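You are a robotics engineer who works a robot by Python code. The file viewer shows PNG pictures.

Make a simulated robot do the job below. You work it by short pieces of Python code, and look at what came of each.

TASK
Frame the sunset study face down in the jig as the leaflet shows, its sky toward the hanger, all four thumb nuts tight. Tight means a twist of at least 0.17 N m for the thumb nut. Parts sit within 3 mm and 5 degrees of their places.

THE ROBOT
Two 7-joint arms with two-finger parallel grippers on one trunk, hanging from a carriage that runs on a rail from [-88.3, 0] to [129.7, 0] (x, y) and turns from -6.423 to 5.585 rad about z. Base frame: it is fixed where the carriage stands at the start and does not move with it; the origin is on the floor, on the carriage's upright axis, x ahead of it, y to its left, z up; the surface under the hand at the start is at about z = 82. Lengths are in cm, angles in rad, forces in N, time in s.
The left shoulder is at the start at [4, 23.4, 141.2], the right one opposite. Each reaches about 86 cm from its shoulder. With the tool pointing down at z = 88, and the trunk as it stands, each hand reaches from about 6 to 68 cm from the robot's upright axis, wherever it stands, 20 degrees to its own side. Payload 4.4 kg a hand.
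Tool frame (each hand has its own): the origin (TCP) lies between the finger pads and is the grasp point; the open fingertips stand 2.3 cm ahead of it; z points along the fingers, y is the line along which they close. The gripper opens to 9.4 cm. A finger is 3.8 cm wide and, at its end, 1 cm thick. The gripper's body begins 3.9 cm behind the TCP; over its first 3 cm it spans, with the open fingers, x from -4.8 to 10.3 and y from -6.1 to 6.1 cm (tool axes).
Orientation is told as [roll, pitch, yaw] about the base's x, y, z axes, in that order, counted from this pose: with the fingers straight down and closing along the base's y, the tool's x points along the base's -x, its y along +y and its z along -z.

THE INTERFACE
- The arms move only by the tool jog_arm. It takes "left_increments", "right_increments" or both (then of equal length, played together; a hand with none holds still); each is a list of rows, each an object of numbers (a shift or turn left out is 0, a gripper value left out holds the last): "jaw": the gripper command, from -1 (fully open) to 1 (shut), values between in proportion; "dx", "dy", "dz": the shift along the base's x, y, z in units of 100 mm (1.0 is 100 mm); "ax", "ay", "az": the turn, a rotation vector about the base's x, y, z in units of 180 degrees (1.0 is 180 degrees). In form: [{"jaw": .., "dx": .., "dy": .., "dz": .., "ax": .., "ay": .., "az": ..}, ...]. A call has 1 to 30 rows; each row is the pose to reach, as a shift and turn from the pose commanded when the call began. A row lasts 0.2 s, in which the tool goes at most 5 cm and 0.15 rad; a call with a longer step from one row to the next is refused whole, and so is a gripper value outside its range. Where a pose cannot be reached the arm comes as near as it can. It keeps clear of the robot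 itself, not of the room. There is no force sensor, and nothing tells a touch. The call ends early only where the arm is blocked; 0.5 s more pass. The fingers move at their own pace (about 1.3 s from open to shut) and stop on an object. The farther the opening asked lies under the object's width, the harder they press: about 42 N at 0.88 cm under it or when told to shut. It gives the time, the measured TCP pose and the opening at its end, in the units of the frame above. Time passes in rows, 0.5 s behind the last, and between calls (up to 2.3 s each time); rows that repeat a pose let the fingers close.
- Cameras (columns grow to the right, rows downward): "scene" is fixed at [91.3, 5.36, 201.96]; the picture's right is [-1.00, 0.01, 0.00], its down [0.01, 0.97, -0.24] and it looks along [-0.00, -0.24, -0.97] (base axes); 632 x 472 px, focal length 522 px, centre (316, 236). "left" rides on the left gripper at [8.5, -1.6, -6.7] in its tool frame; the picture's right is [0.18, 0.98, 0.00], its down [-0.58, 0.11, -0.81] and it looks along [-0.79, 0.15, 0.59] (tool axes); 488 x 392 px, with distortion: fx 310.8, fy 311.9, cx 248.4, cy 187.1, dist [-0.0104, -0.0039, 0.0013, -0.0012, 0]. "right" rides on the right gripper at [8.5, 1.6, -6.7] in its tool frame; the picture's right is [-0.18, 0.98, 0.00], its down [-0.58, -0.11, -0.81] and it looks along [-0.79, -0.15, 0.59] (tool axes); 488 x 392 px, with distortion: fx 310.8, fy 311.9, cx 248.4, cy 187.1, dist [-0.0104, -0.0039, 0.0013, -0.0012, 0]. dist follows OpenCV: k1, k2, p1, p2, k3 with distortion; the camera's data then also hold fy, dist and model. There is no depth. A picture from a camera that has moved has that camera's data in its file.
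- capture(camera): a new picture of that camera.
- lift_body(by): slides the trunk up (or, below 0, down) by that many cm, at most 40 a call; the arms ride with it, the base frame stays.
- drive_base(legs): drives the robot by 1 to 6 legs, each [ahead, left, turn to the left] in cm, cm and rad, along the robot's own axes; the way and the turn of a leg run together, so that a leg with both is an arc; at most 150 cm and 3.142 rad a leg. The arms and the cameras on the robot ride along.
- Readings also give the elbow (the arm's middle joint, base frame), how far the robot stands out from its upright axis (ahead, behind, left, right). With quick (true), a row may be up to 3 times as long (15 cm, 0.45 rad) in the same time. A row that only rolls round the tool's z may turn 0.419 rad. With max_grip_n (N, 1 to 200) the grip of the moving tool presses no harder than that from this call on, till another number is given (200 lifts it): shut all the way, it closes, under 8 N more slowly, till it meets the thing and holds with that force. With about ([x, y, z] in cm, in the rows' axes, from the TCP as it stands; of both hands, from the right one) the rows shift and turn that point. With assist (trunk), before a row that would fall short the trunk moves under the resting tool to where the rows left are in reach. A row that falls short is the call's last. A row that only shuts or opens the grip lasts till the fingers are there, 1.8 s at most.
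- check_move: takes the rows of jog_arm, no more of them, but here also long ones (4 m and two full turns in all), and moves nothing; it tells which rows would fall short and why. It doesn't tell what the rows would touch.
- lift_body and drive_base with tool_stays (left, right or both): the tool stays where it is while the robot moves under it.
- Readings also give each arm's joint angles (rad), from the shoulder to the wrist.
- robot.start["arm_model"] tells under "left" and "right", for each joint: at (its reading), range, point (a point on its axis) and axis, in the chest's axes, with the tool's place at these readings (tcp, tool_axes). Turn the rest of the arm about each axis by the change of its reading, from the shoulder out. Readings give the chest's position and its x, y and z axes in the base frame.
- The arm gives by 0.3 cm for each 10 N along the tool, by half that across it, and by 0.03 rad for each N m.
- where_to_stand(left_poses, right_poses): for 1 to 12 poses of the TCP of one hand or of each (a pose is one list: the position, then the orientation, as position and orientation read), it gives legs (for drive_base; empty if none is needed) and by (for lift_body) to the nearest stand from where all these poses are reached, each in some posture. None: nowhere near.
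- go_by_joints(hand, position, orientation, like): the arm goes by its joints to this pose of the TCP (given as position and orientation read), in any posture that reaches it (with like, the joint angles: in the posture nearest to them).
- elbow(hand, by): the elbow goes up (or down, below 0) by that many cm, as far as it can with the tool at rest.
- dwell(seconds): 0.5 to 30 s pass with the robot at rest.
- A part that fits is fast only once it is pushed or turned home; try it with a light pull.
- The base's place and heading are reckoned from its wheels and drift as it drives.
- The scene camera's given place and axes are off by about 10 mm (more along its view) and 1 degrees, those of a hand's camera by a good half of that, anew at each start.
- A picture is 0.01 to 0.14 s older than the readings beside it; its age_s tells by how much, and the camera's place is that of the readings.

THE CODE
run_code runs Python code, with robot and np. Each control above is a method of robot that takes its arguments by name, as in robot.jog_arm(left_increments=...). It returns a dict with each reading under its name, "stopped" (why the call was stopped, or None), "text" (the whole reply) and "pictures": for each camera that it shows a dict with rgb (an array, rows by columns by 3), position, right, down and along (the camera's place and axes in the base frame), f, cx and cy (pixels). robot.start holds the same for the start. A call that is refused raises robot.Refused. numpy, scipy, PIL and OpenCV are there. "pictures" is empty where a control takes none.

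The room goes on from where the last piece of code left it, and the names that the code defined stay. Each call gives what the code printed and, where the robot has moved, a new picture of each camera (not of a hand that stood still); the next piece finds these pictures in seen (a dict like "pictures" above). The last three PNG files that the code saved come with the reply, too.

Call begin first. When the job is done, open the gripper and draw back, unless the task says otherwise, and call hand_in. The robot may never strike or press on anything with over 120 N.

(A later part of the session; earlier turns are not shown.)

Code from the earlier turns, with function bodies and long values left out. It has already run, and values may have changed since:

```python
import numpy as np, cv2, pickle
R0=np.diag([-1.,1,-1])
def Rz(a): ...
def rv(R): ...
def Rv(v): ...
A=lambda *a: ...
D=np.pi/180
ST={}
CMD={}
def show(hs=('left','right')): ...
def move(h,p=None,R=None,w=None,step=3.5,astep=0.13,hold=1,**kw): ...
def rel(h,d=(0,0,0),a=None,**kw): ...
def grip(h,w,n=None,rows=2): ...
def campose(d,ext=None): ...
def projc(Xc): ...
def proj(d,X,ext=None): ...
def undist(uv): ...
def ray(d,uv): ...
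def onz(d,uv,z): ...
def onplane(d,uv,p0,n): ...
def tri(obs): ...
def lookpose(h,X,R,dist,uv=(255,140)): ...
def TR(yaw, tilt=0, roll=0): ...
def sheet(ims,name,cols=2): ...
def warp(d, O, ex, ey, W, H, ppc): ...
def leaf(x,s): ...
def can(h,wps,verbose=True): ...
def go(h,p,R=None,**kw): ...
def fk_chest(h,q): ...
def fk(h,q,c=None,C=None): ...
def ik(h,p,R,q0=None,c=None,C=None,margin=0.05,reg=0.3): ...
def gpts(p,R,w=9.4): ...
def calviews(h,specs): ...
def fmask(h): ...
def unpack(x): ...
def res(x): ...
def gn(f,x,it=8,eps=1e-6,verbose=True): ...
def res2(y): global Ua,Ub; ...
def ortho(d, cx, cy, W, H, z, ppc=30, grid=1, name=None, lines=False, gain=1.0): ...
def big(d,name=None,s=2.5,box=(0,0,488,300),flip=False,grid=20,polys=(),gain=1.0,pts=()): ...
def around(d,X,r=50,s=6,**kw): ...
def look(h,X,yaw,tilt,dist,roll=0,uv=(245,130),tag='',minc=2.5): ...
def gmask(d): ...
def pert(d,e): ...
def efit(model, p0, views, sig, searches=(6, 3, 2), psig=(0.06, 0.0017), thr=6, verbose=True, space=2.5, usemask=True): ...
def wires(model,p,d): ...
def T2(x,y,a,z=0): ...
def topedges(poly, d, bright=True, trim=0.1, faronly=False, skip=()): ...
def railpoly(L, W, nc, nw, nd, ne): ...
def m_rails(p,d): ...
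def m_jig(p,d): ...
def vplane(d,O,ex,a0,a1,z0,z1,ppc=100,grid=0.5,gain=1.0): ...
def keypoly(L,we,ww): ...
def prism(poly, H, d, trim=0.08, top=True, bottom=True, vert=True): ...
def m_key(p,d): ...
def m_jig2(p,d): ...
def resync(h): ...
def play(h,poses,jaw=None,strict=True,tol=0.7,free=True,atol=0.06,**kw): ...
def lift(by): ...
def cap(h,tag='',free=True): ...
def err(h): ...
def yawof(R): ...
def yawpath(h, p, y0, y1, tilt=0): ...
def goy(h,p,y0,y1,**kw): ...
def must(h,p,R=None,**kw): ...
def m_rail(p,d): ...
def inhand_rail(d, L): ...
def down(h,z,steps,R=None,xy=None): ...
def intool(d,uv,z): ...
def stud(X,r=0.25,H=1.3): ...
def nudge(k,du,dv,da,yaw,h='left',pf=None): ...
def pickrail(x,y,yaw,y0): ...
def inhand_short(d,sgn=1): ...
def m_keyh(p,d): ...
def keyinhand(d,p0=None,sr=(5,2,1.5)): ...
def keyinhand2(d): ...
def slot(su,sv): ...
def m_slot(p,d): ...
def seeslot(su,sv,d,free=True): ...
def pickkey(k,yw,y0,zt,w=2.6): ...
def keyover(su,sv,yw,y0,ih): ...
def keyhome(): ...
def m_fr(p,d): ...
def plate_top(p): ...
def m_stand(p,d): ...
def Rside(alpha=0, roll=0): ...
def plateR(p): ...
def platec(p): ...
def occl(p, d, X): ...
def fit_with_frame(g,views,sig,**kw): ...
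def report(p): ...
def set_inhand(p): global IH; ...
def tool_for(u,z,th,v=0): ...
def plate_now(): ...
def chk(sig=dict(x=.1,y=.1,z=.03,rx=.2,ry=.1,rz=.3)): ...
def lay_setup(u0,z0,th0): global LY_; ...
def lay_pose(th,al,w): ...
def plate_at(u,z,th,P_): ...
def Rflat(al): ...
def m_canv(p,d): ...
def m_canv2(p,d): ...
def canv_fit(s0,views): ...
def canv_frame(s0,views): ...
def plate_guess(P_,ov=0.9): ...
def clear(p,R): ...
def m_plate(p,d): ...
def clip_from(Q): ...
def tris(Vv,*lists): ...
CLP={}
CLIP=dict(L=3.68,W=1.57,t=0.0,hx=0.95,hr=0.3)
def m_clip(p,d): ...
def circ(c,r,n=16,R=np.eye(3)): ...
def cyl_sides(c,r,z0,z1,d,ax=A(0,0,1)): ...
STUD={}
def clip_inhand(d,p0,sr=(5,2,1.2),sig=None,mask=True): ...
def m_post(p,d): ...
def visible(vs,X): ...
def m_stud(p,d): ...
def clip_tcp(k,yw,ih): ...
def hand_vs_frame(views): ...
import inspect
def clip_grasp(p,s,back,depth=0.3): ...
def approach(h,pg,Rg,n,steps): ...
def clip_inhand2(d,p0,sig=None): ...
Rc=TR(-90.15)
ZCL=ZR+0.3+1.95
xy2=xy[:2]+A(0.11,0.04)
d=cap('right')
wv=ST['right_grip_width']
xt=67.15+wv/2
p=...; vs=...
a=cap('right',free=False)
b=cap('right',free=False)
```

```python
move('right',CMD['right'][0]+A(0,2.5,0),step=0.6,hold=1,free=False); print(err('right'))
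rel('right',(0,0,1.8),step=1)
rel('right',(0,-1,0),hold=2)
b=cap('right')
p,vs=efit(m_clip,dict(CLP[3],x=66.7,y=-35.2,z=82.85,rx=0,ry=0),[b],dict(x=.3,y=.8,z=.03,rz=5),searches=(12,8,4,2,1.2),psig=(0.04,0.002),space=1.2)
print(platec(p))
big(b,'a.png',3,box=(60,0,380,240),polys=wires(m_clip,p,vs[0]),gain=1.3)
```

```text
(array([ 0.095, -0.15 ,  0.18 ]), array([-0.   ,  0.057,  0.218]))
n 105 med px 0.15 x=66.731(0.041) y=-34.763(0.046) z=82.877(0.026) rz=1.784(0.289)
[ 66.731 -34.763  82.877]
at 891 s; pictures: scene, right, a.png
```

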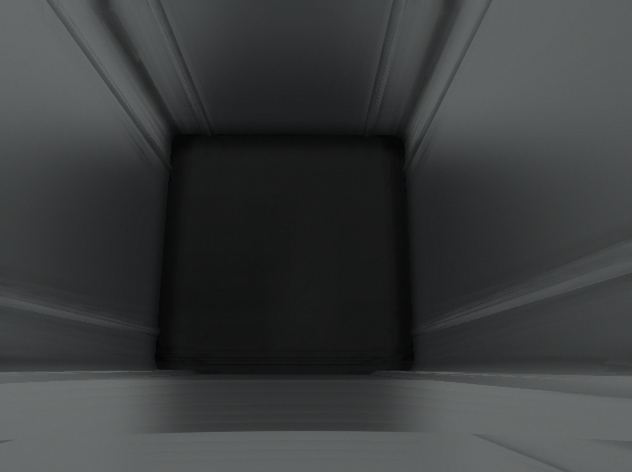

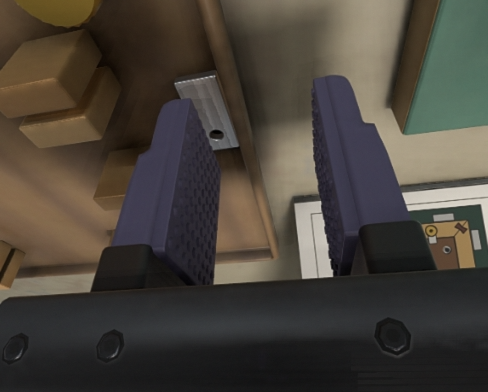

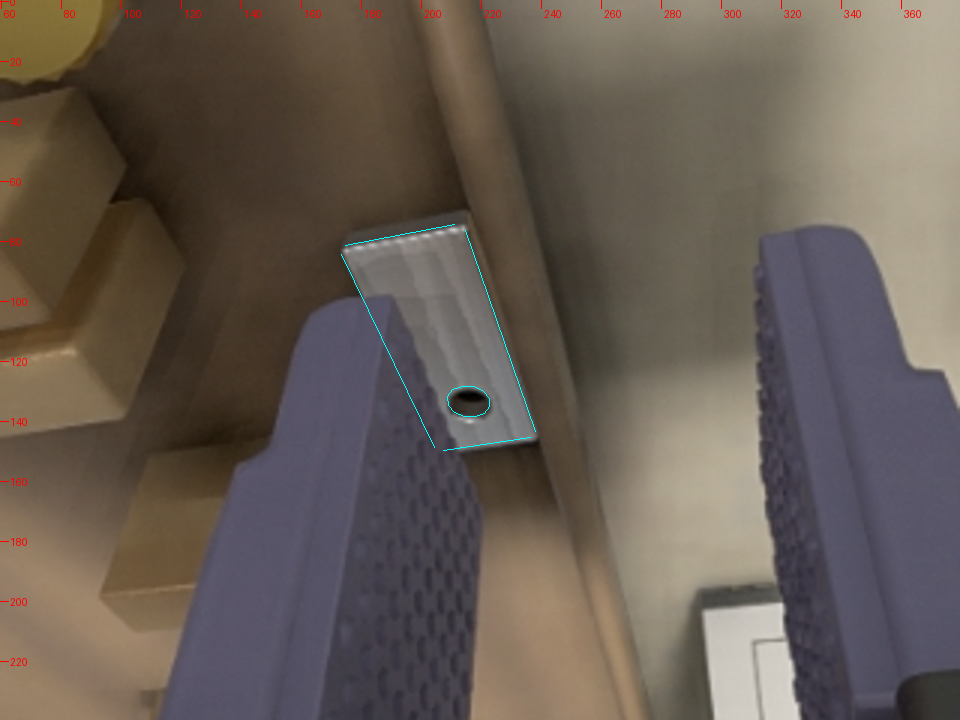

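```python
must('right',A(xt,-38.9,86.7),TR(-90))
down('right',84.9,(0.5,0.0))
ims=[]
for y in (-35,-31,-26.3):
    move('right',A(xt,y,84.9),step=0.8,hold=1,free=False); print(err('right'))
    ims.append(big(cap('right',free=False),None,2,box=(60,0,380,240),gain=1.3))
rel('right',(0,0,2.0),step=1); rel('right',(0,3,1),hold=2)
b=cap('right'); ims.append(big(b,None,2,box=(60,0,380,240),gain=1.3))
sheet(ims,'a.png',2)
```

```text
0.5 [-0.015 -0.02  -0.08 ] [ 0.172 -0.114  0.16 ] 3.61
0.0 [-0.045 -0.01   0.04 ] [ 0.057 -0.115  0.16 ] 3.61
(array([ 0.075, -0.04 , -0.06 ]), array([ 0.172, -0.057,  0.046]))
(array([-0.045,  0.02 , -0.05 ]), array([ 0.172, -0.057,  0.046]))
(array([-0.085, -0.1  ,  0.06 ]), array([ 0.172, -0.057,  0.046]))
at 899 s; pictures: scene, right, a.png
```

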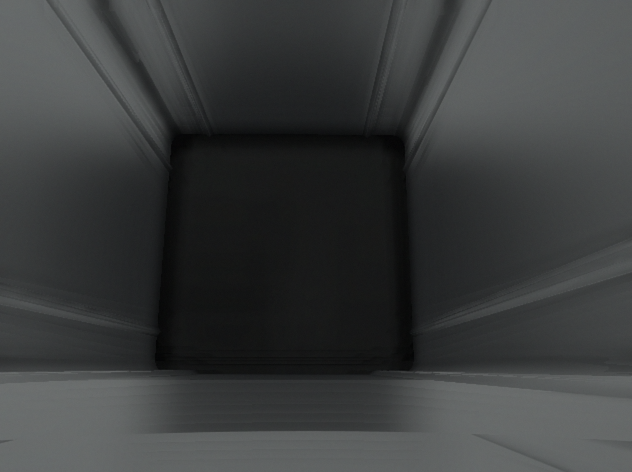

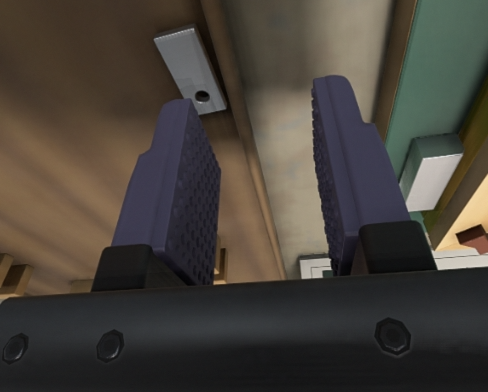

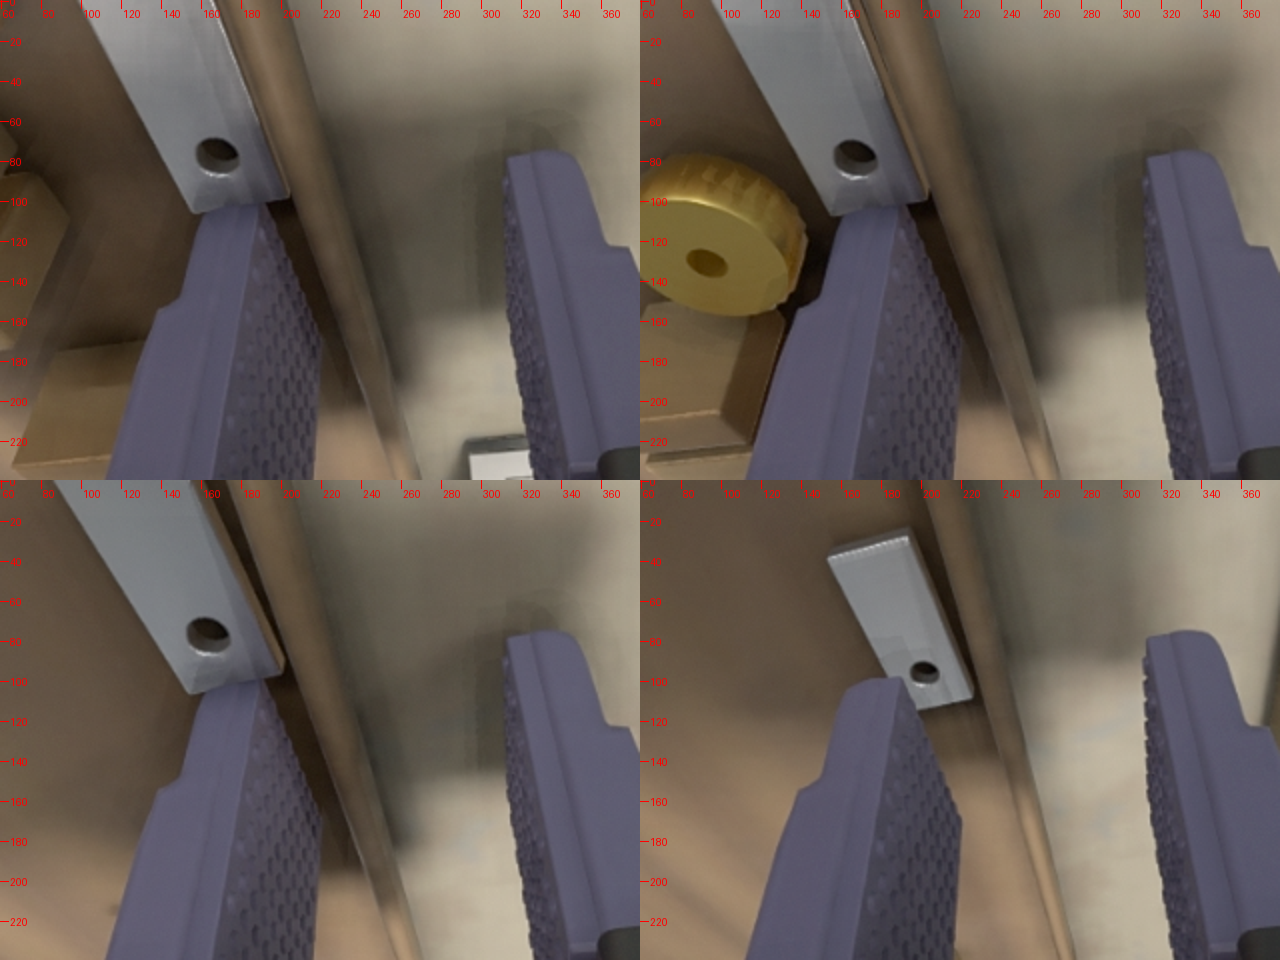

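```python
def fitclip(views,x,y,rz=0,sr=(12,8,4,2,1.2),z=82.87,R=Rz(-90*D)):
    p,vs=efit(m_clip,dict(CLIP,R0=R,x=x,y=y,z=z,rx=0,ry=0,rz=rz),views,dict(x=.5,y=.5,z=.03,rz=8),searches=sr,psig=(0.03,0.002),space=1.2)
    return p,vs
p,vs=fitclip([b],66.4,-22.4,5)
xx=p['x']+0.35+wv/2
must('right',A(xx,p['y'],86.2),TR(-90))
down('right',84.95,(0.4,0.0))
move('right',A(max(xx-2.2,66.8),p['y'],84.95),step=0.5,hold=1,free=False); print(err('right'))
rel('right',(0,0,2.0),step=1); must('right',A(65,p['y']+1,88.5),TR(-90),hold=2)
b=cap('right'); p2,vs=fitclip([b],p['x']-1.5,p['y'],p['rz'])
big(b,'a.png',3,box=(100,0,420,240),polys=wires(m_clip,p2,vs[0]),gain=1.3)
```

```text
n 129 med px 0.13 x=66.466(0.033) y=-22.514(0.034) z=82.883(0.025) rz=4.052(0.262)
0.4 [-0.011  0.084  0.12 ] [ 0.058 -0.172  0.275] 3.61
0.0 [-0.001 -0.026  0.21 ] [-0.057  0.057  0.16 ] 3.61
(array([ 0.2  , -0.026,  0.23 ]), array([ 0.115, -0.057,  0.217]))
n 155 med px 0.13 x=65.135(0.032) y=-22.443(0.035) z=82.862(0.025) rz=4.434(0.245)
at 905 s; pictures: scene, right, a.png
```

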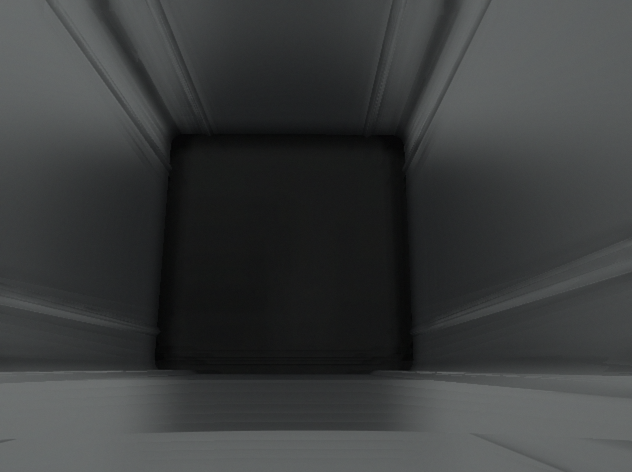

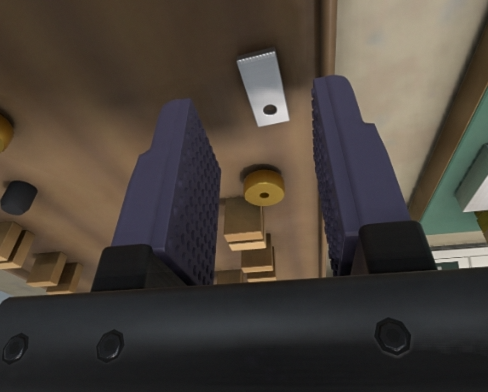

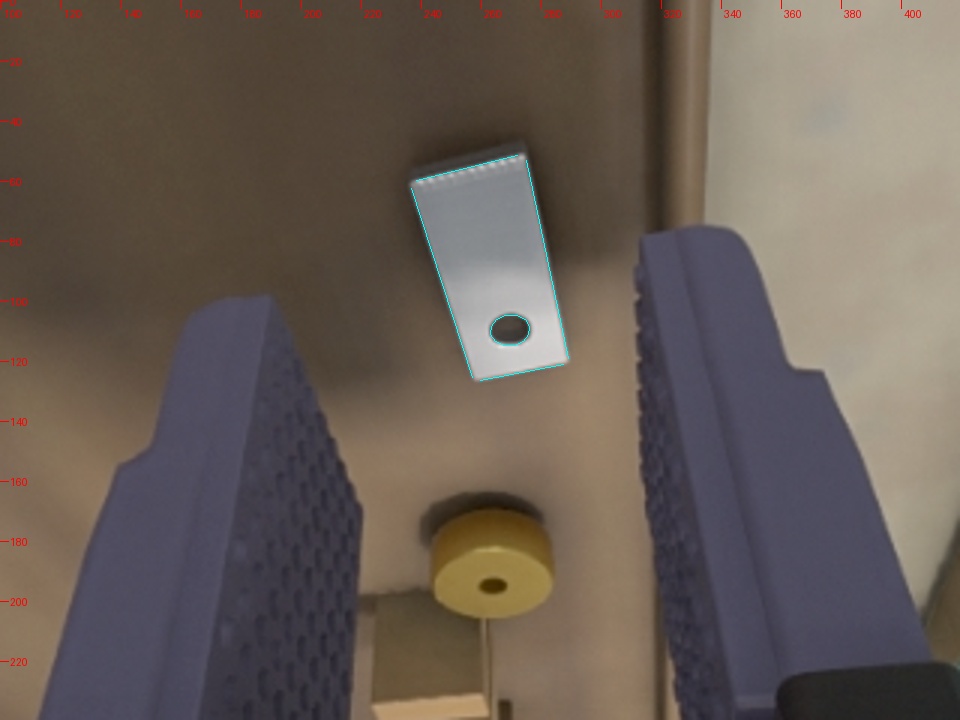

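```python
grip('right',2.25)
pg,Rg,n=clip_grasp(p2,0.3,False,depth=0.33); print(pg)
must('right',pg+n*1.8,Rg)
approach('right',pg,Rg,n,(0.6,0.15,0))
d=cap('right',free=False)
p,w=clip_inhand(d,dict(u=-0.3,v=0,z=1.95,a=0,b=0)); print(p)
if abs(p['v'])<0.2:
    grip('right',0,n=15); print(ST['right_grip_width'])
    move('right',pg+n*3,Rg,step=1.0,hold=1)
    must('right',A(70,-22,96),Rc,hold=2)
    d=cap('right'); p,w=clip_inhand2(d,dict(u=p['u'],v=0.02,z=p['z'],a=0,b=0)); IH3=p
big(d,'a.png',5,box=(200,60,320,200),polys=w,gain=1.4)
```

```text
[ 65.159 -22.742  84.832]
0.6 [ 0.061 -0.168 -0.012] along n -0.01 [ 0.176 -0.044 -0.148]
0.15 [-0.039  0.012 -0.032] along n -0.03 [ 0.119 -0.048 -0.148]
0 [ 0.161 -0.058  0.008] along n 0.01 [ 0.119 -0.048 -0.148]
n 142 med px 0.06 u=-0.296(0.015) v=0.169(0.005) z=1.938(0.017) a=0.182(0.196)
{'u': np.float64(-0.2964901712012126), 'v': np.float64(0.1686639309605805), 'z': np.float64(1.9378870376925), 'a': np.float64(0.18181903625865278), 'b': 0}
1.53
n 81 med px 0.16 u=-0.118(0.019) v=-0.000(0.015) z=2.069(0.022) a=-0.233(0.714)
at 915 s; pictures: scene, right, a.png
```

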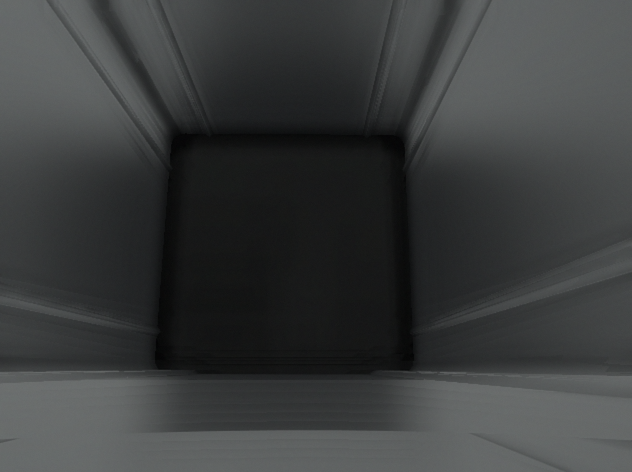

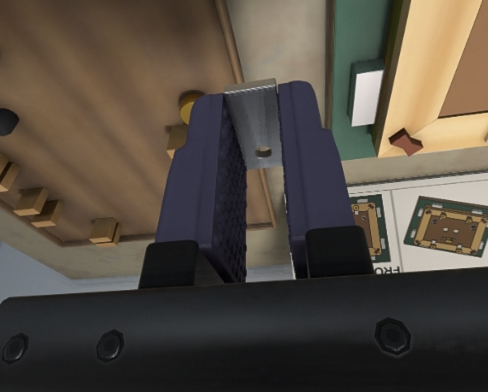

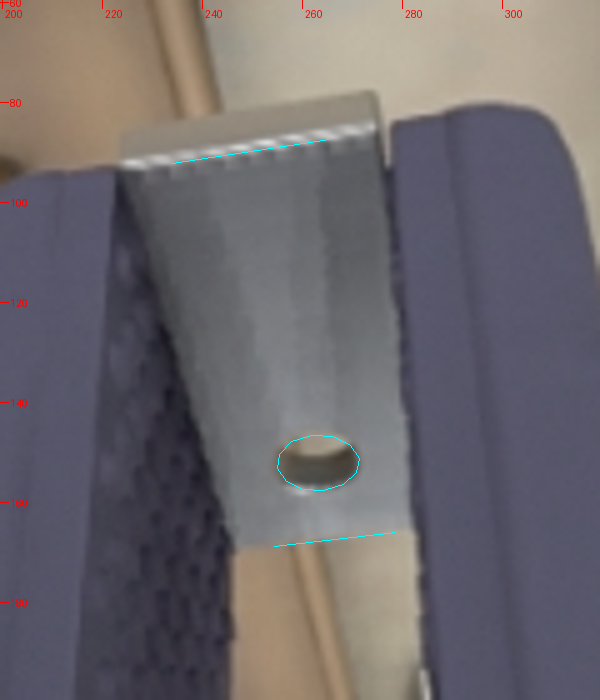

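```python
p,w=clip_inhand2(d,dict(u=-0.27,v=0.01,z=1.95,a=0,b=0),sig=dict(u=.2,v=.1,a=1)); IH3=p
xy=clip_tcp('FL',-90.15,IH3); print(xy,STUD['FL'])
must('right',A(xy[0],xy[1]+2,ZCL+7),Rc)
must('right',A(xy[0],xy[1],ZCL+5.5),Rc,hold=2); a=cap('right')
must('right',A(xy[0],xy[1]-1.8,ZCL+2.5),Rc,hold=2); b=cap('right')
must('right',A(xy[0],xy[1],ZCL+2.0),Rc,hold=2); c=cap('right')
vs,m=hand_vs_frame([a,b,c])
ims=[big(v,None,3,box=(160,0,360,200),polys=wires(m,{},v),gain=1.3) for v in vs]; sheet(ims,'a.png',3); print(err('right'))
```

```text
n 83 med px 0.47 u=-0.207(0.005) v=0.008(0.015) a=-0.304(0.722)
[ 96.095 -30.931  86.46 ] [ 96.096 -31.674  86.46 ]
n 1167 med px 0.09 k=0.000(1.000)
true-cmd [-0.081  0.022  0.099] [ 0.043 -0.053  0.167]
true-cmd [-0.093  0.037  0.092] [ 0.087 -0.038  0.151]
true-cmd [-0.122 -0.019  0.053] [ 0.059 -0.191  0.236]
(array([-0.025, -0.029,  0.04 ]), array([ 0.114, -0.115,  0.138]))
at 919 s; pictures: scene, right, a.png
```

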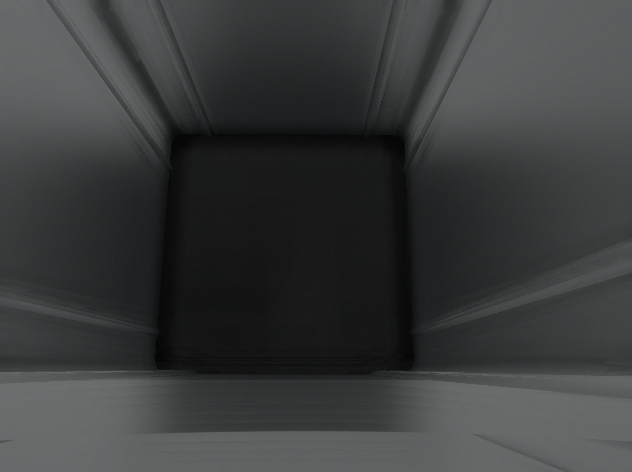

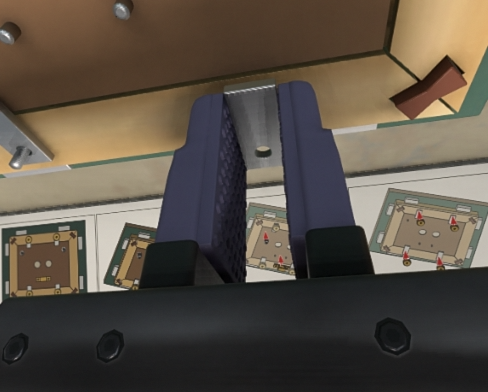

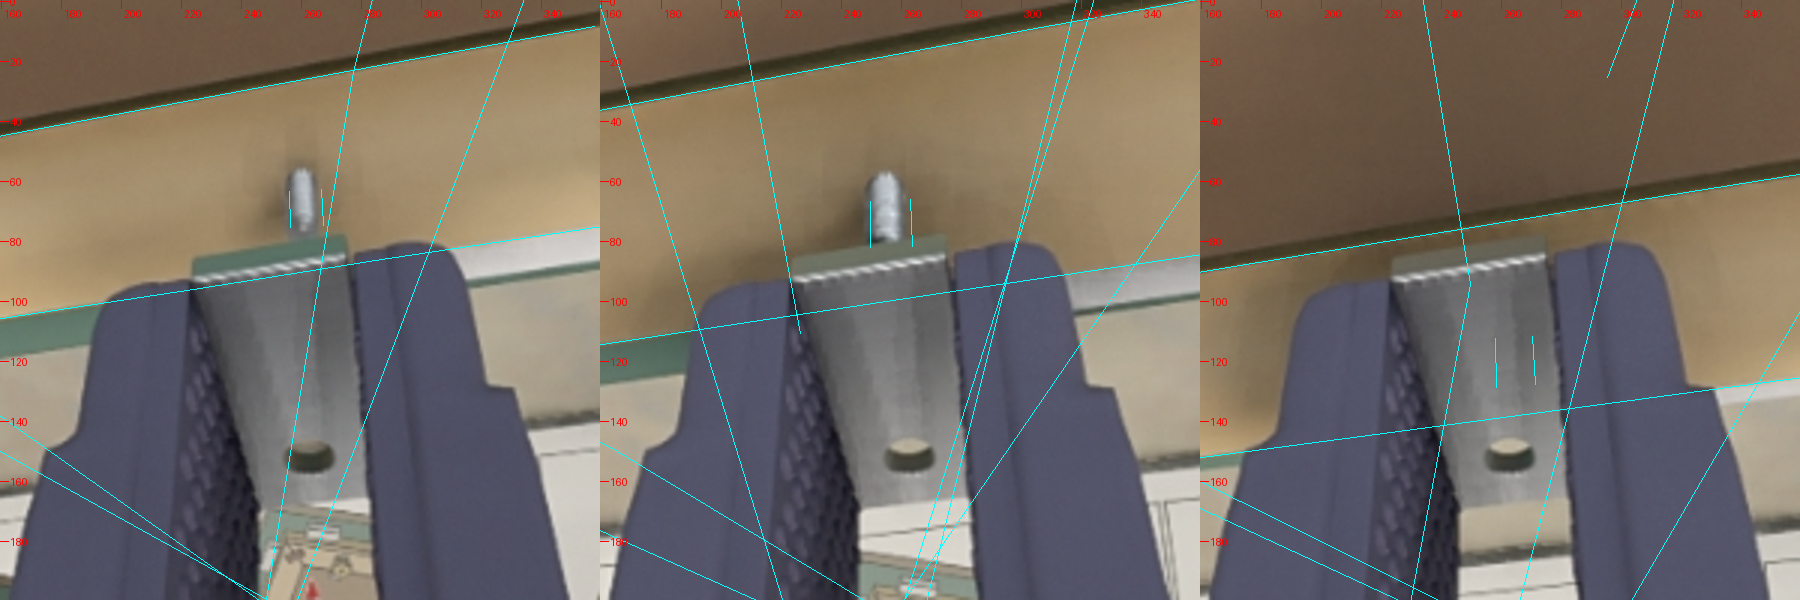

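```python
xy2=xy[:2]+A(0.06,0.0)
down('right',ZCL,(1.6,1.3,1.05,0.8),xy=xy2)
d=cap('right',free=False); big(d,'a.png',5,box=(200,60,320,200),gain=1.4)
```

```text
1.6 [-0.045 -0.039  0.03 ] [ 0.114 -0.115  0.138] 1.53
1.3 [-0.075 -0.119  0.05 ] [ 0.114 -0.115  0.138] 1.53
1.05 [ 0.115  0.041 -0.07 ] [ 0.114 -0.115  0.138] 1.53
0.8 [-0.165 -0.039 -0.01 ] [ 0.114 -0.115  0.138] 1.53
at 922 s; pictures: scene, right, a.png
```

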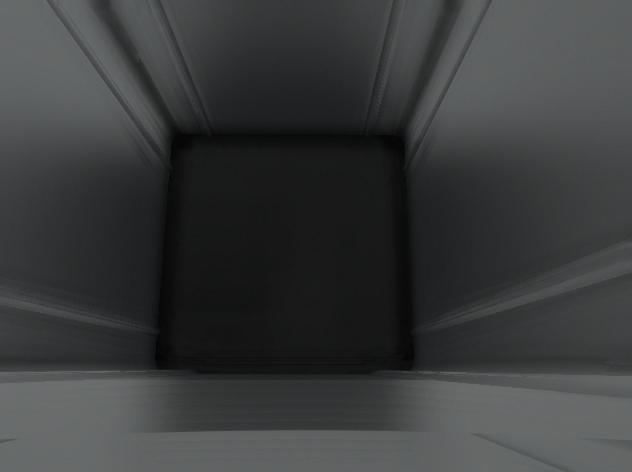

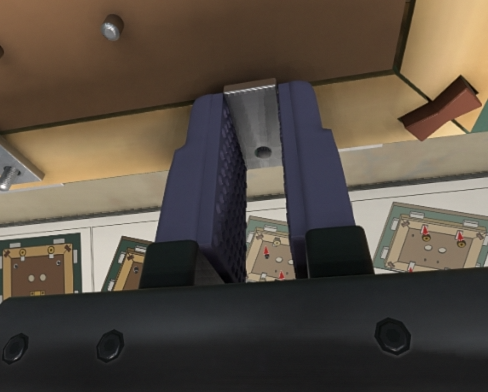

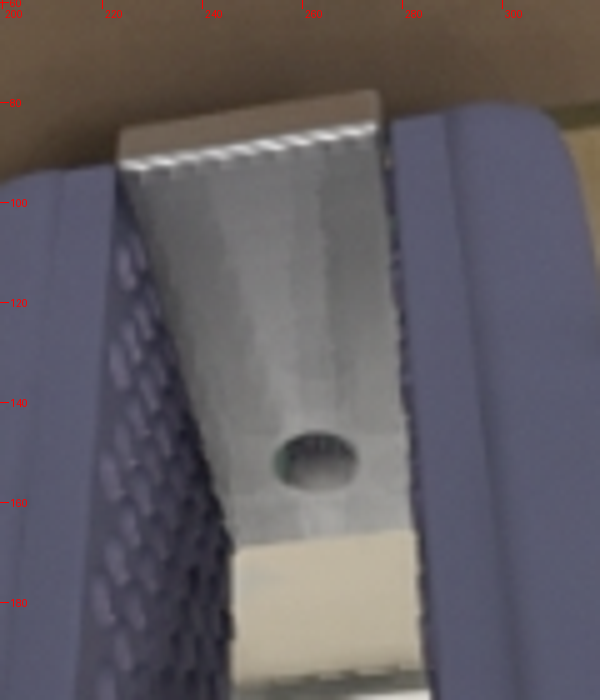

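```python
down('right',ZCL,(0.45,0.15,0.0))
grip('right',2.3)
rel('right',(0,0,3),step=1.5); rel('right',(0,0,3))
a=cap('right')
grip('right',9.3)
must('right',A(90.6,-23,100),TR(-90,20),hold=2); b=cap('right')
big(a,'a.png',2); big(b,'b.png',2)
```

```text
0.45 [-0.075 -0.009 -0.02 ] [ 0.114 -0.115  0.138] 1.53
0.15 [-0.145  0.011 -0.07 ] [ 0.114 -0.115  0.138] 1.53
0.0 [-0.135 -0.039  0.08 ] [ 0.114 -0.115  0.138] 1.53
at 931 s; pictures: scene, right, a.png, b.png
```

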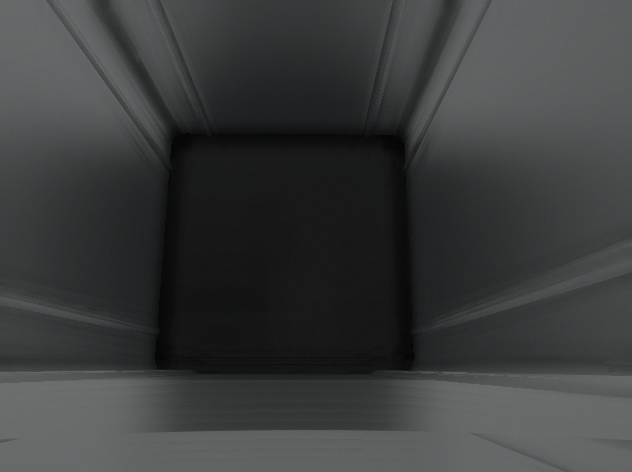

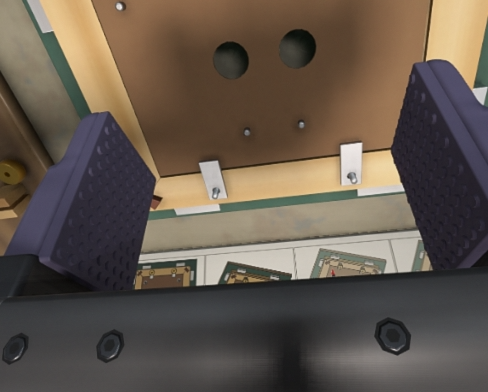

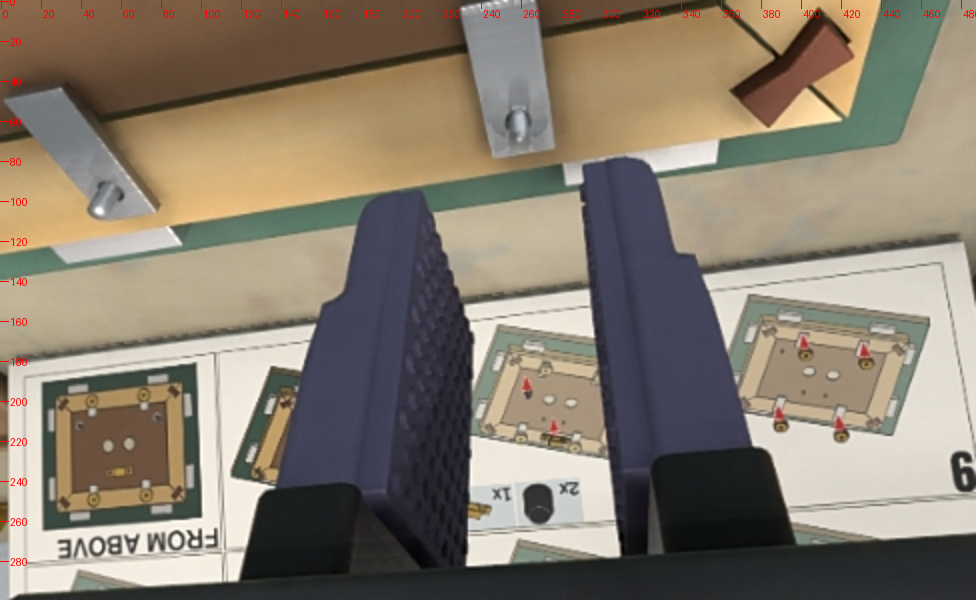

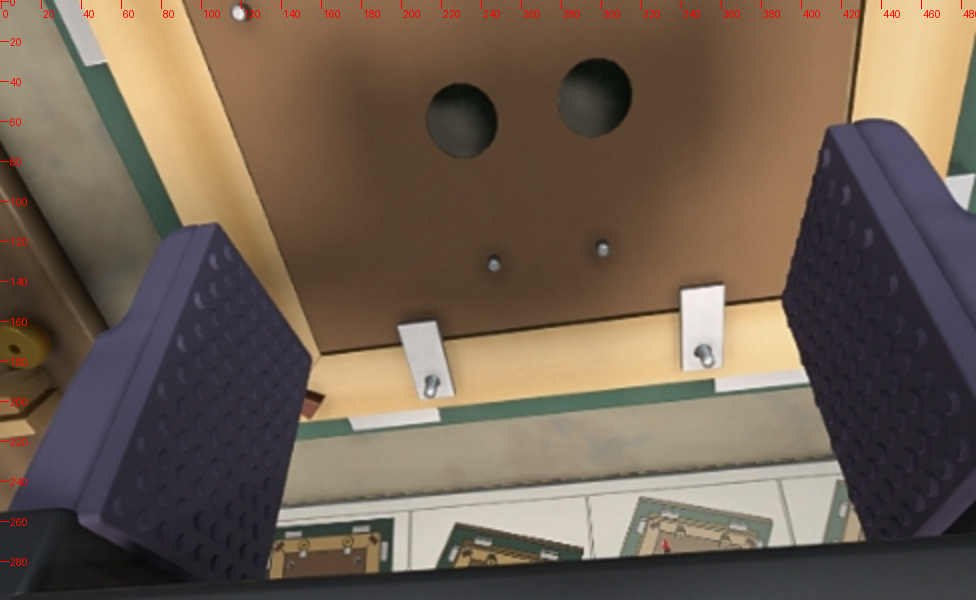

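```python
must('right',A(75,-24,98),TR(-90))
grip('right',4.0)
must('right',A(64.5,-27,91),TR(-90),hold=2); a=cap('right')
must('right',A(64.5,-25.5,87.5),TR(-90,-10),hold=2); b=cap('right')
must('right',A(64.5,-30.5,90),TR(-90,25),hold=2); c=cap('right')
NV=[a,b,c]
sheet([around(v,A(64.5,-28.3,83.2),r=60,s=5,gain=1.3) for v in NV],'a.png',3)
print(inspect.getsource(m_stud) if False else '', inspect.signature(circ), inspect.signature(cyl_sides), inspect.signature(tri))
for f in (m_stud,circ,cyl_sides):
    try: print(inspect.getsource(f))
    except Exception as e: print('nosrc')
```

```text
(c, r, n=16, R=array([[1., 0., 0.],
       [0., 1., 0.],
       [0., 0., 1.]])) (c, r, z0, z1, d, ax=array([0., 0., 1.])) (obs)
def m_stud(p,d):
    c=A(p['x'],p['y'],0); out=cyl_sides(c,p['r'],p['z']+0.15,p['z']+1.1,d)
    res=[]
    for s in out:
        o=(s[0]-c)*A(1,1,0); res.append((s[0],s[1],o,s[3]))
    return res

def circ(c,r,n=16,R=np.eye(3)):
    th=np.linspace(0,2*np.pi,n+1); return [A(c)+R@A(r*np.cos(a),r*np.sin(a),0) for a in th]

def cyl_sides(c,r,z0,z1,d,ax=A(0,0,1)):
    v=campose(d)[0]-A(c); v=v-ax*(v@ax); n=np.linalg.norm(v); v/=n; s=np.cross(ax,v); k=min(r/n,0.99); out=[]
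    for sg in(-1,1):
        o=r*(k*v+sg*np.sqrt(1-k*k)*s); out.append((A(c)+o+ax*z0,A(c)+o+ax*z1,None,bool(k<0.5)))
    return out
at 941 s; pictures: scene, right, a.png
```

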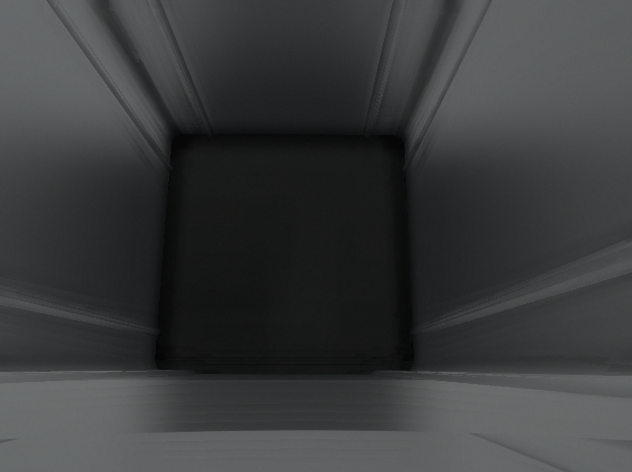

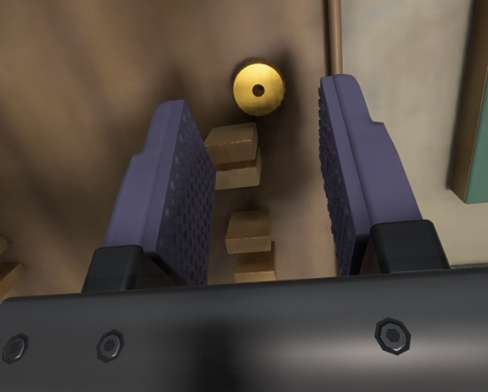

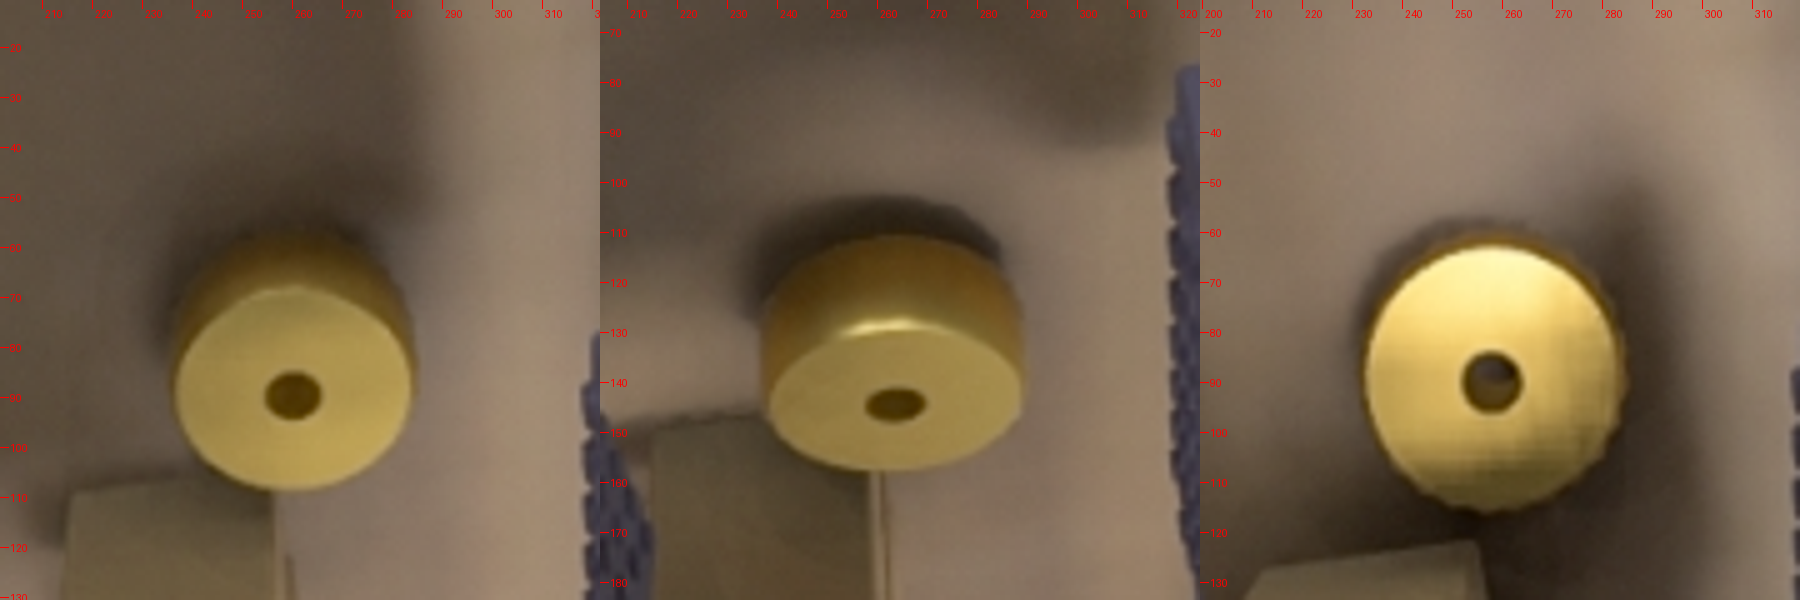

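```python
def m_nut(p,d):
    c=A(p['x'],p['y'],p['z']); out=[]
    Rm=Rv(A(p.get('rx',0),p.get('ry',0),0)*D)
    P=circ(c,p['hr']*1.015,12,Rm); out+=[(a,b,None,True) for a,b in zip(P[:-1],P[1:])]
    v=campose(d)[0]-c; v=v-Rm[:,2]*(v@Rm[:,2]); v/=np.linalg.norm(v)
    P=circ(c,p['rt']*1.003,32,Rm); out+=[(a,b,None,True) for a,b in zip(P[:-1],P[1:]) if ((a+b)/2-c)@v<-0.3]
    if p.get('sides',1): out+=cyl_sides(c,p['r'],-0.15,-p['h']+0.1,d,Rm[:,2])
    if p.get('bot',1):
        cb=c-Rm[:,2]*p['h']; P=circ(cb,p['r'],32,Rm); out+=[(a,b,None,True) for a,b in zip(P[:-1],P[1:]) if ((a+b)/2-cb)@v>0.5]
    return out
X=tri([(a,(260,89.5)),(b,(262.5,144)),(c,(258,90))]); print(X)
X=X[0] if isinstance(X,tuple) else X
p,vs=efit(m_nut,dict(x=X[0],y=X[1],z=X[2],hr=0.26,rt=1.1,r=1.12,h=0.9),NV,dict(x=.3,y=.3,z=.3,hr=.1,rt=.1,r=.1,h=.3),searches=(4,2,1.2),psig=(0.04,0.002),space=1.2)
sheet([around(v,X,r=45,s=6,gain=1.3,polys=wires(m_nut,p,v)) for v in vs],'a.png',3); NUT=p
for uv in [(257,122),(210,129),(257,139)]: print(onz(c,uv,82.58),onz(c,uv,85))
```

```text
(array([ 64.286, -28.871,  83.807]), [0.1, 0.7, 0.6])
Traceback (most recent call last):
  File "code127", line 13, in <module>
    p,vs=efit(m_nut,dict(x=X[0],y=X[1],z=X[2],hr=0.26,rt=1.1,r=1.12,h=0.9),NV,dict(x=.3,y=.3,z=.3,hr=.1,rt=.1,r=.1,h=.3),searches=(4,2,1.2),psig=(0.04,0.002),space=1.2)
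         ~~~~^^^^^^^^^^^^^^^^^^^^^^^^^^^^^^^^^^^^^^^^^^^^^^^^^^^^^^^^^^^^^^^^^^^^^^^^^^^^^^^^^^^^^^^^^^^^^^^^^^^^^^^^^^^^^^^^^^^^^^^^^^^^^^^^^^^^^^^^^^^^^^^^^^^^^^^^^^^
IndexError: index 39 is out of bounds for axis 0 with size 39
at 941 s; pictures: none, as the robot has not moved
```

```python
def m_nut(p,d):
    c=A(p['x'],p['y'],p['z']); out=[]
    Rm=Rv(A(p.get('rx',0),p.get('ry',0),0)*D)
    P=circ(c,p['hr']*1.015,12,Rm); out+=[(a,b,None,True) for a,b in zip(P[:-1],P[1:])]
    v=campose(d)[0]-c; v=v-Rm[:,2]*(v@Rm[:,2]); v/=np.linalg.norm(v)
    P=circ(c,p['rt']*1.003,32,Rm); out+=[(a,b,None,bool(((a+b)/2-c)@v<-0.3)) for a,b in zip(P[:-1],P[1:])]
    if p.get('sides',1): out+=cyl_sides(c,p['r'],-0.15,-p['h']+0.1,d,Rm[:,2])
    if p.get('bot',1):
        cb=c-Rm[:,2]*p['h']; P=circ(cb,p['r'],32,Rm); out+=[(a,b,None,bool(((a+b)/2-cb)@v>0.5)) for a,b in zip(P[:-1],P[1:])]
    return out
p,vs=efit(m_nut,dict(x=X[0],y=X[1],z=X[2],hr=0.26,rt=1.1,r=1.12,h=0.9),NV,dict(x=.3,y=.3,z=.3,hr=.1,rt=.1,r=.1,h=.3),searches=(4,2,1.2),psig=(0.04,0.002),space=1.2)
sheet([around(v,X,r=45,s=6,gain=1.3,polys=wires(m_nut,p,v)) for v in vs],'a.png',3); NUT=p
for uv in [(257,122),(210,129),(257,139)]: print(onz(c,uv,82.58),onz(c,uv,85))
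```

```text
n 276 med px 0.12 x=64.304(0.025) y=-28.884(0.048) z=83.828(0.063) hr=0.278(0.006) rt=1.158(0.009) r=1.078(0.010) h=1.065(0.018)
[ 63.912 -30.723  82.58 ] [ 64.162 -30.003  85.   ]
[ 61.354 -30.748  82.58 ] [ 61.994 -30.024  85.   ]
[ 63.769 -31.648  82.58 ] [ 64.041 -30.787  85.   ]
at 941 s; pictures: a.png
```

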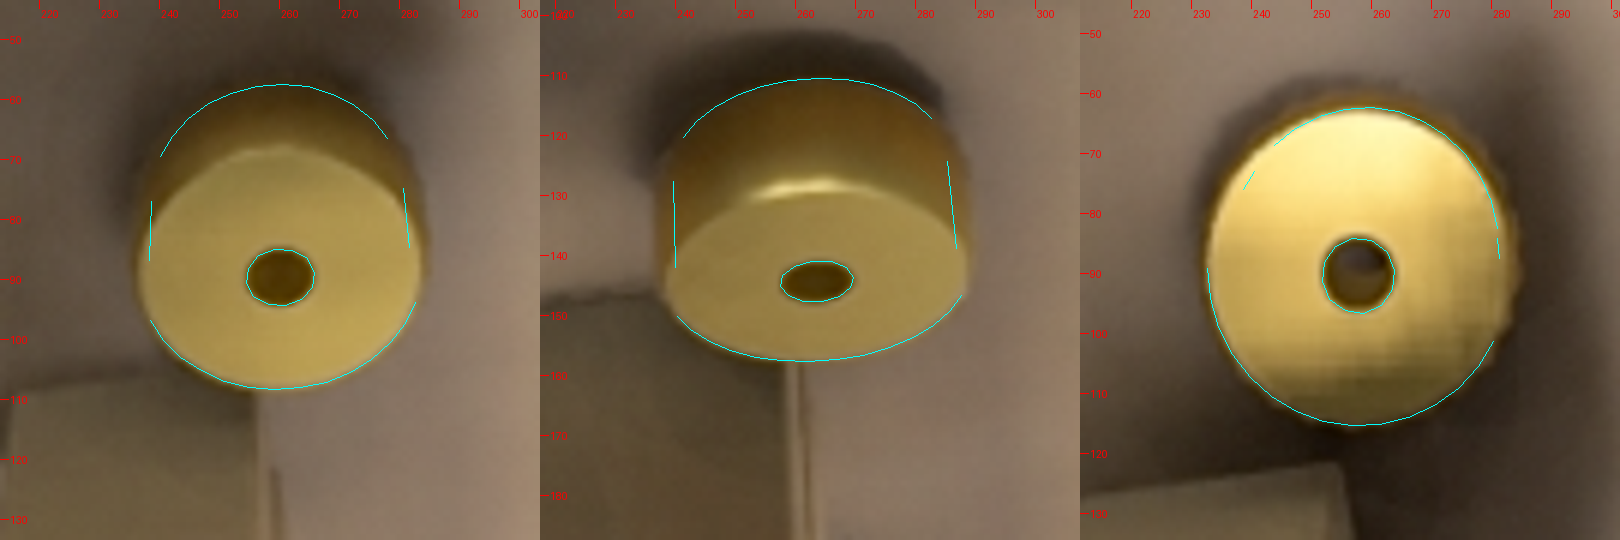

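```python
NUT0=dict(hr=0.278,rt=1.16,r=1.21,h=0.95,bot=0,sides=0)
def nut_inhand(d,u=0,v=0,z=1.45,sig=None,sr=(5,3,2,1.2),mask=True,full=False):
    def m(p,dd):
        Rl=d['R']@R0; c=d['t']+Rl@A(p['u'],p['v'],-p['z'])
        return m_nut(dict(NUT0,x=c[0],y=c[1],z=c[2]),dd)
    p,_=efit(m,dict(u=u,v=v,z=z),[d],sig or dict(u=.3,v=.3),searches=sr,psig=(1e-4,1e-6),space=1.0,usemask=mask); return p,wires(m,p,d)
grip('right',3.0)
Rn=TR(-110); pn=A(NUT['x'],NUT['y'],NUT['z']+1.45)
must('right',pn+A(0,0,3),Rn,hold=2)
approach('right',pn,Rn,A(0,0,1),(1.2,0.5,0))
d=cap('right',free=False); p,w=nut_inhand(d,sig=dict(u=.3,v=.3,z=.1))
big(d,'a.png',4,box=(160,60,360,230),polys=w,gain=1.3)
```

```text
1.2 [-0.054 -0.076  0.142] along n 0.14 [ 0.215 -0.079 -0.065]
0.5 [-0.014 -0.046  0.062] along n 0.06 [ 0.235 -0.025 -0.065]
0 [ 0.076 -0.096  0.082] along n 0.08 [ 0.215 -0.079 -0.065]
n 97 med px 0.09 u=-0.020(0.051) v=-0.072(0.008) z=1.416(0.043)
at 947 s; pictures: scene, right, a.png
```

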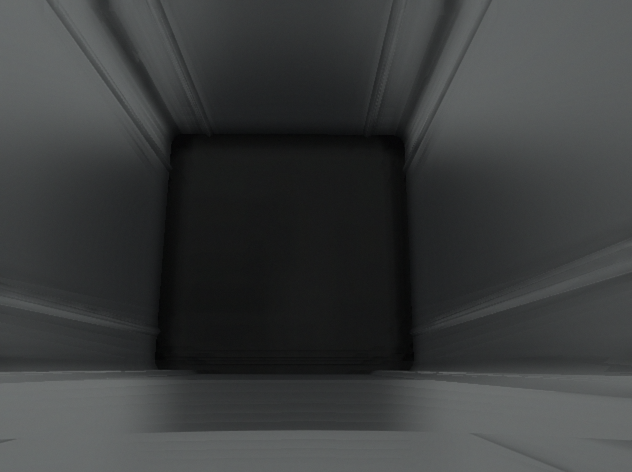

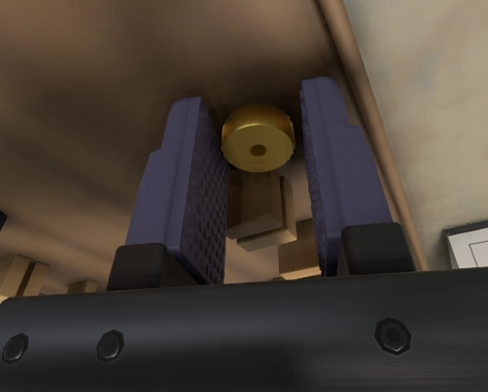

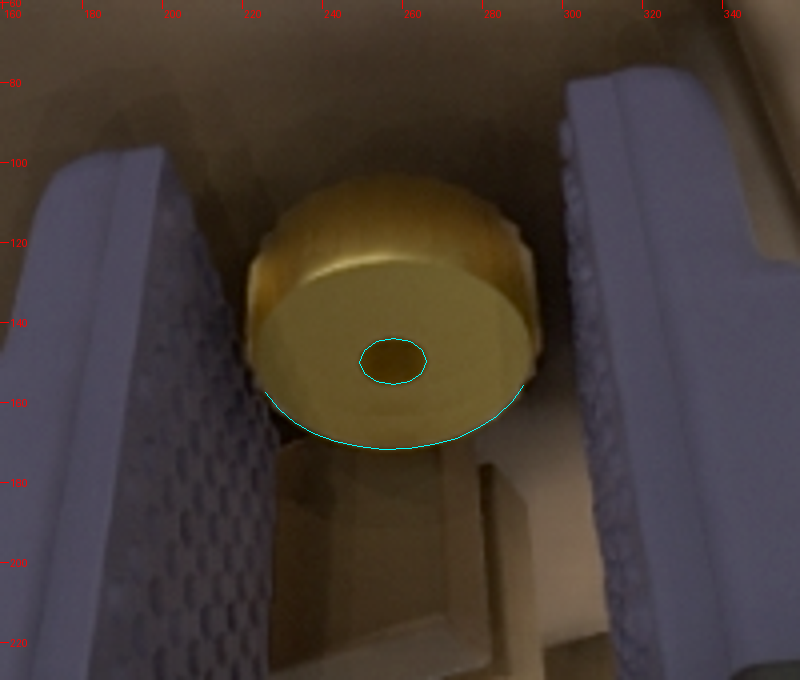

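```python
grip('right',0,n=15); print(ST['right_grip_width'])
move('right',pn+A(0,0,4),step=1.0)
S=STUD['FR']
must('right',A(72,-28,95),Rn)
must('right',A(S[0],S[1],93),TR(-90),hold=2)
d=cap('right'); p,w=nut_inhand(d,z=1.42)
big(d,'a.png',4,box=(160,60,360,230),polys=w,gain=1.3); IHN=p
print(ST['text'])
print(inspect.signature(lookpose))
for yw,tl,ds in [(-180,-20,17),(-180,-25,20),(-200,-20,18)]:
    pp,RR=lookpose('left',A(S[0],S[1],88),TR(yw,tl),ds,(245,80)); print(yw,tl,ds,pp,clear(pp,RR),can('left',[(pp,RR)]))
```

```text
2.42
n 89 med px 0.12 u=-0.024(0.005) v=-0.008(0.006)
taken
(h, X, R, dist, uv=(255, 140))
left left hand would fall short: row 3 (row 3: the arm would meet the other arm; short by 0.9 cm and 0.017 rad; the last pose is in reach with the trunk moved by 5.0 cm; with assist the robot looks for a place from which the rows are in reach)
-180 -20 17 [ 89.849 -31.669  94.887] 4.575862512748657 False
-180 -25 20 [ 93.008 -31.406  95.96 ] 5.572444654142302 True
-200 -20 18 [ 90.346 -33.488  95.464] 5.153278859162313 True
at 952 s; pictures: scene, right, a.png
```

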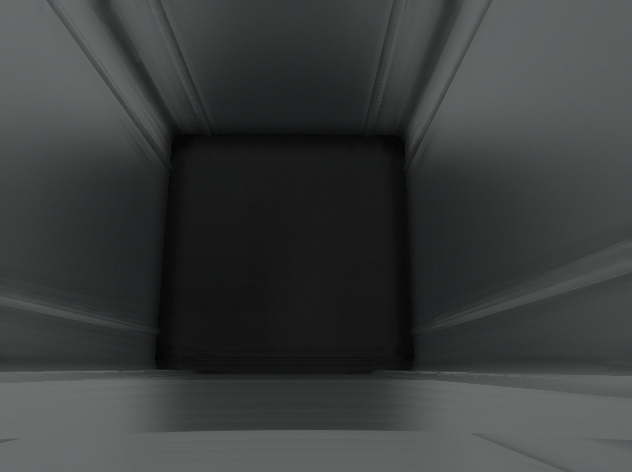

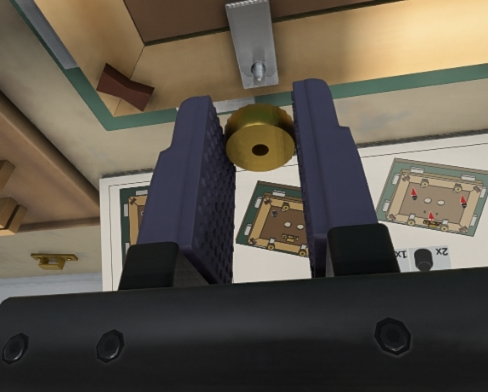

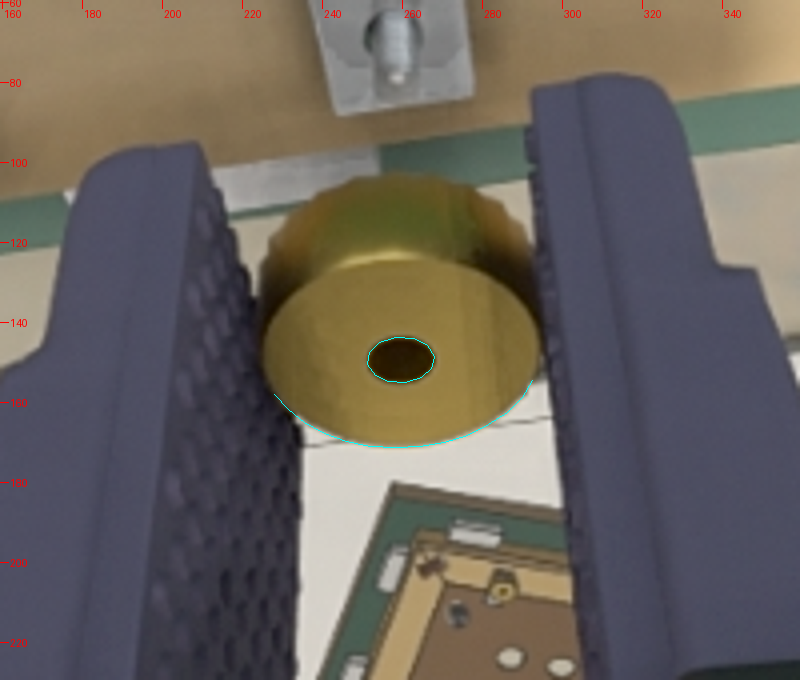

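```python
RL=TR(-180,-20); pl=A(104,-30.5,91)
print(clear(pl,RL), can('left',[(A(110,-29,97),RL),(pl,RL)]))
must('left',A(110,-29,97),RL); must('left',pl,RL,hold=2)
must('right',A(S[0],S[1],91.6),TR(-90),hold=2)
must('right',A(S[0],S[1],91.6),TR(-10),hold=2)
l=cap('left'); d=cap('right')
around(l,A(S[0],S[1],88.5),r=50,s=8,gain=1.3).save('a.png'); print(err('right')); show()
```

```text
0.6888686998736375 True
(array([ 0.094, -0.028,  0.06 ]), array([ 0.086,  0.159, -0.084]))
left p [103.93 -30.42  91.03] o(deg) [  0.229 -20.225 179.794] w 9.36 err [-0.07  0.08  0.03] [-0.215  0.226 -0.127] q [0.997, 0.621, -2.117, 1.834, 0.702, -0.616, 0.073] elb [134.92, -29.52, 126.59]
right p [ 85.19 -31.67  91.66] o(deg) [  0.057   0.172 -10.084] w 2.42 err [ 0.094 -0.028  0.06 ] [ 0.086  0.159 -0.084] q [1.042, 0.361, -2.108, 1.766, 0.843, -1.059, 0.36] elb [57.73, -34.18, 125.83]
base [91.91, -0.32, -1.561] chest [91.91, -0.1, 145.23] t 958.2
at 958 s; pictures: scene, right, left, a.png
```

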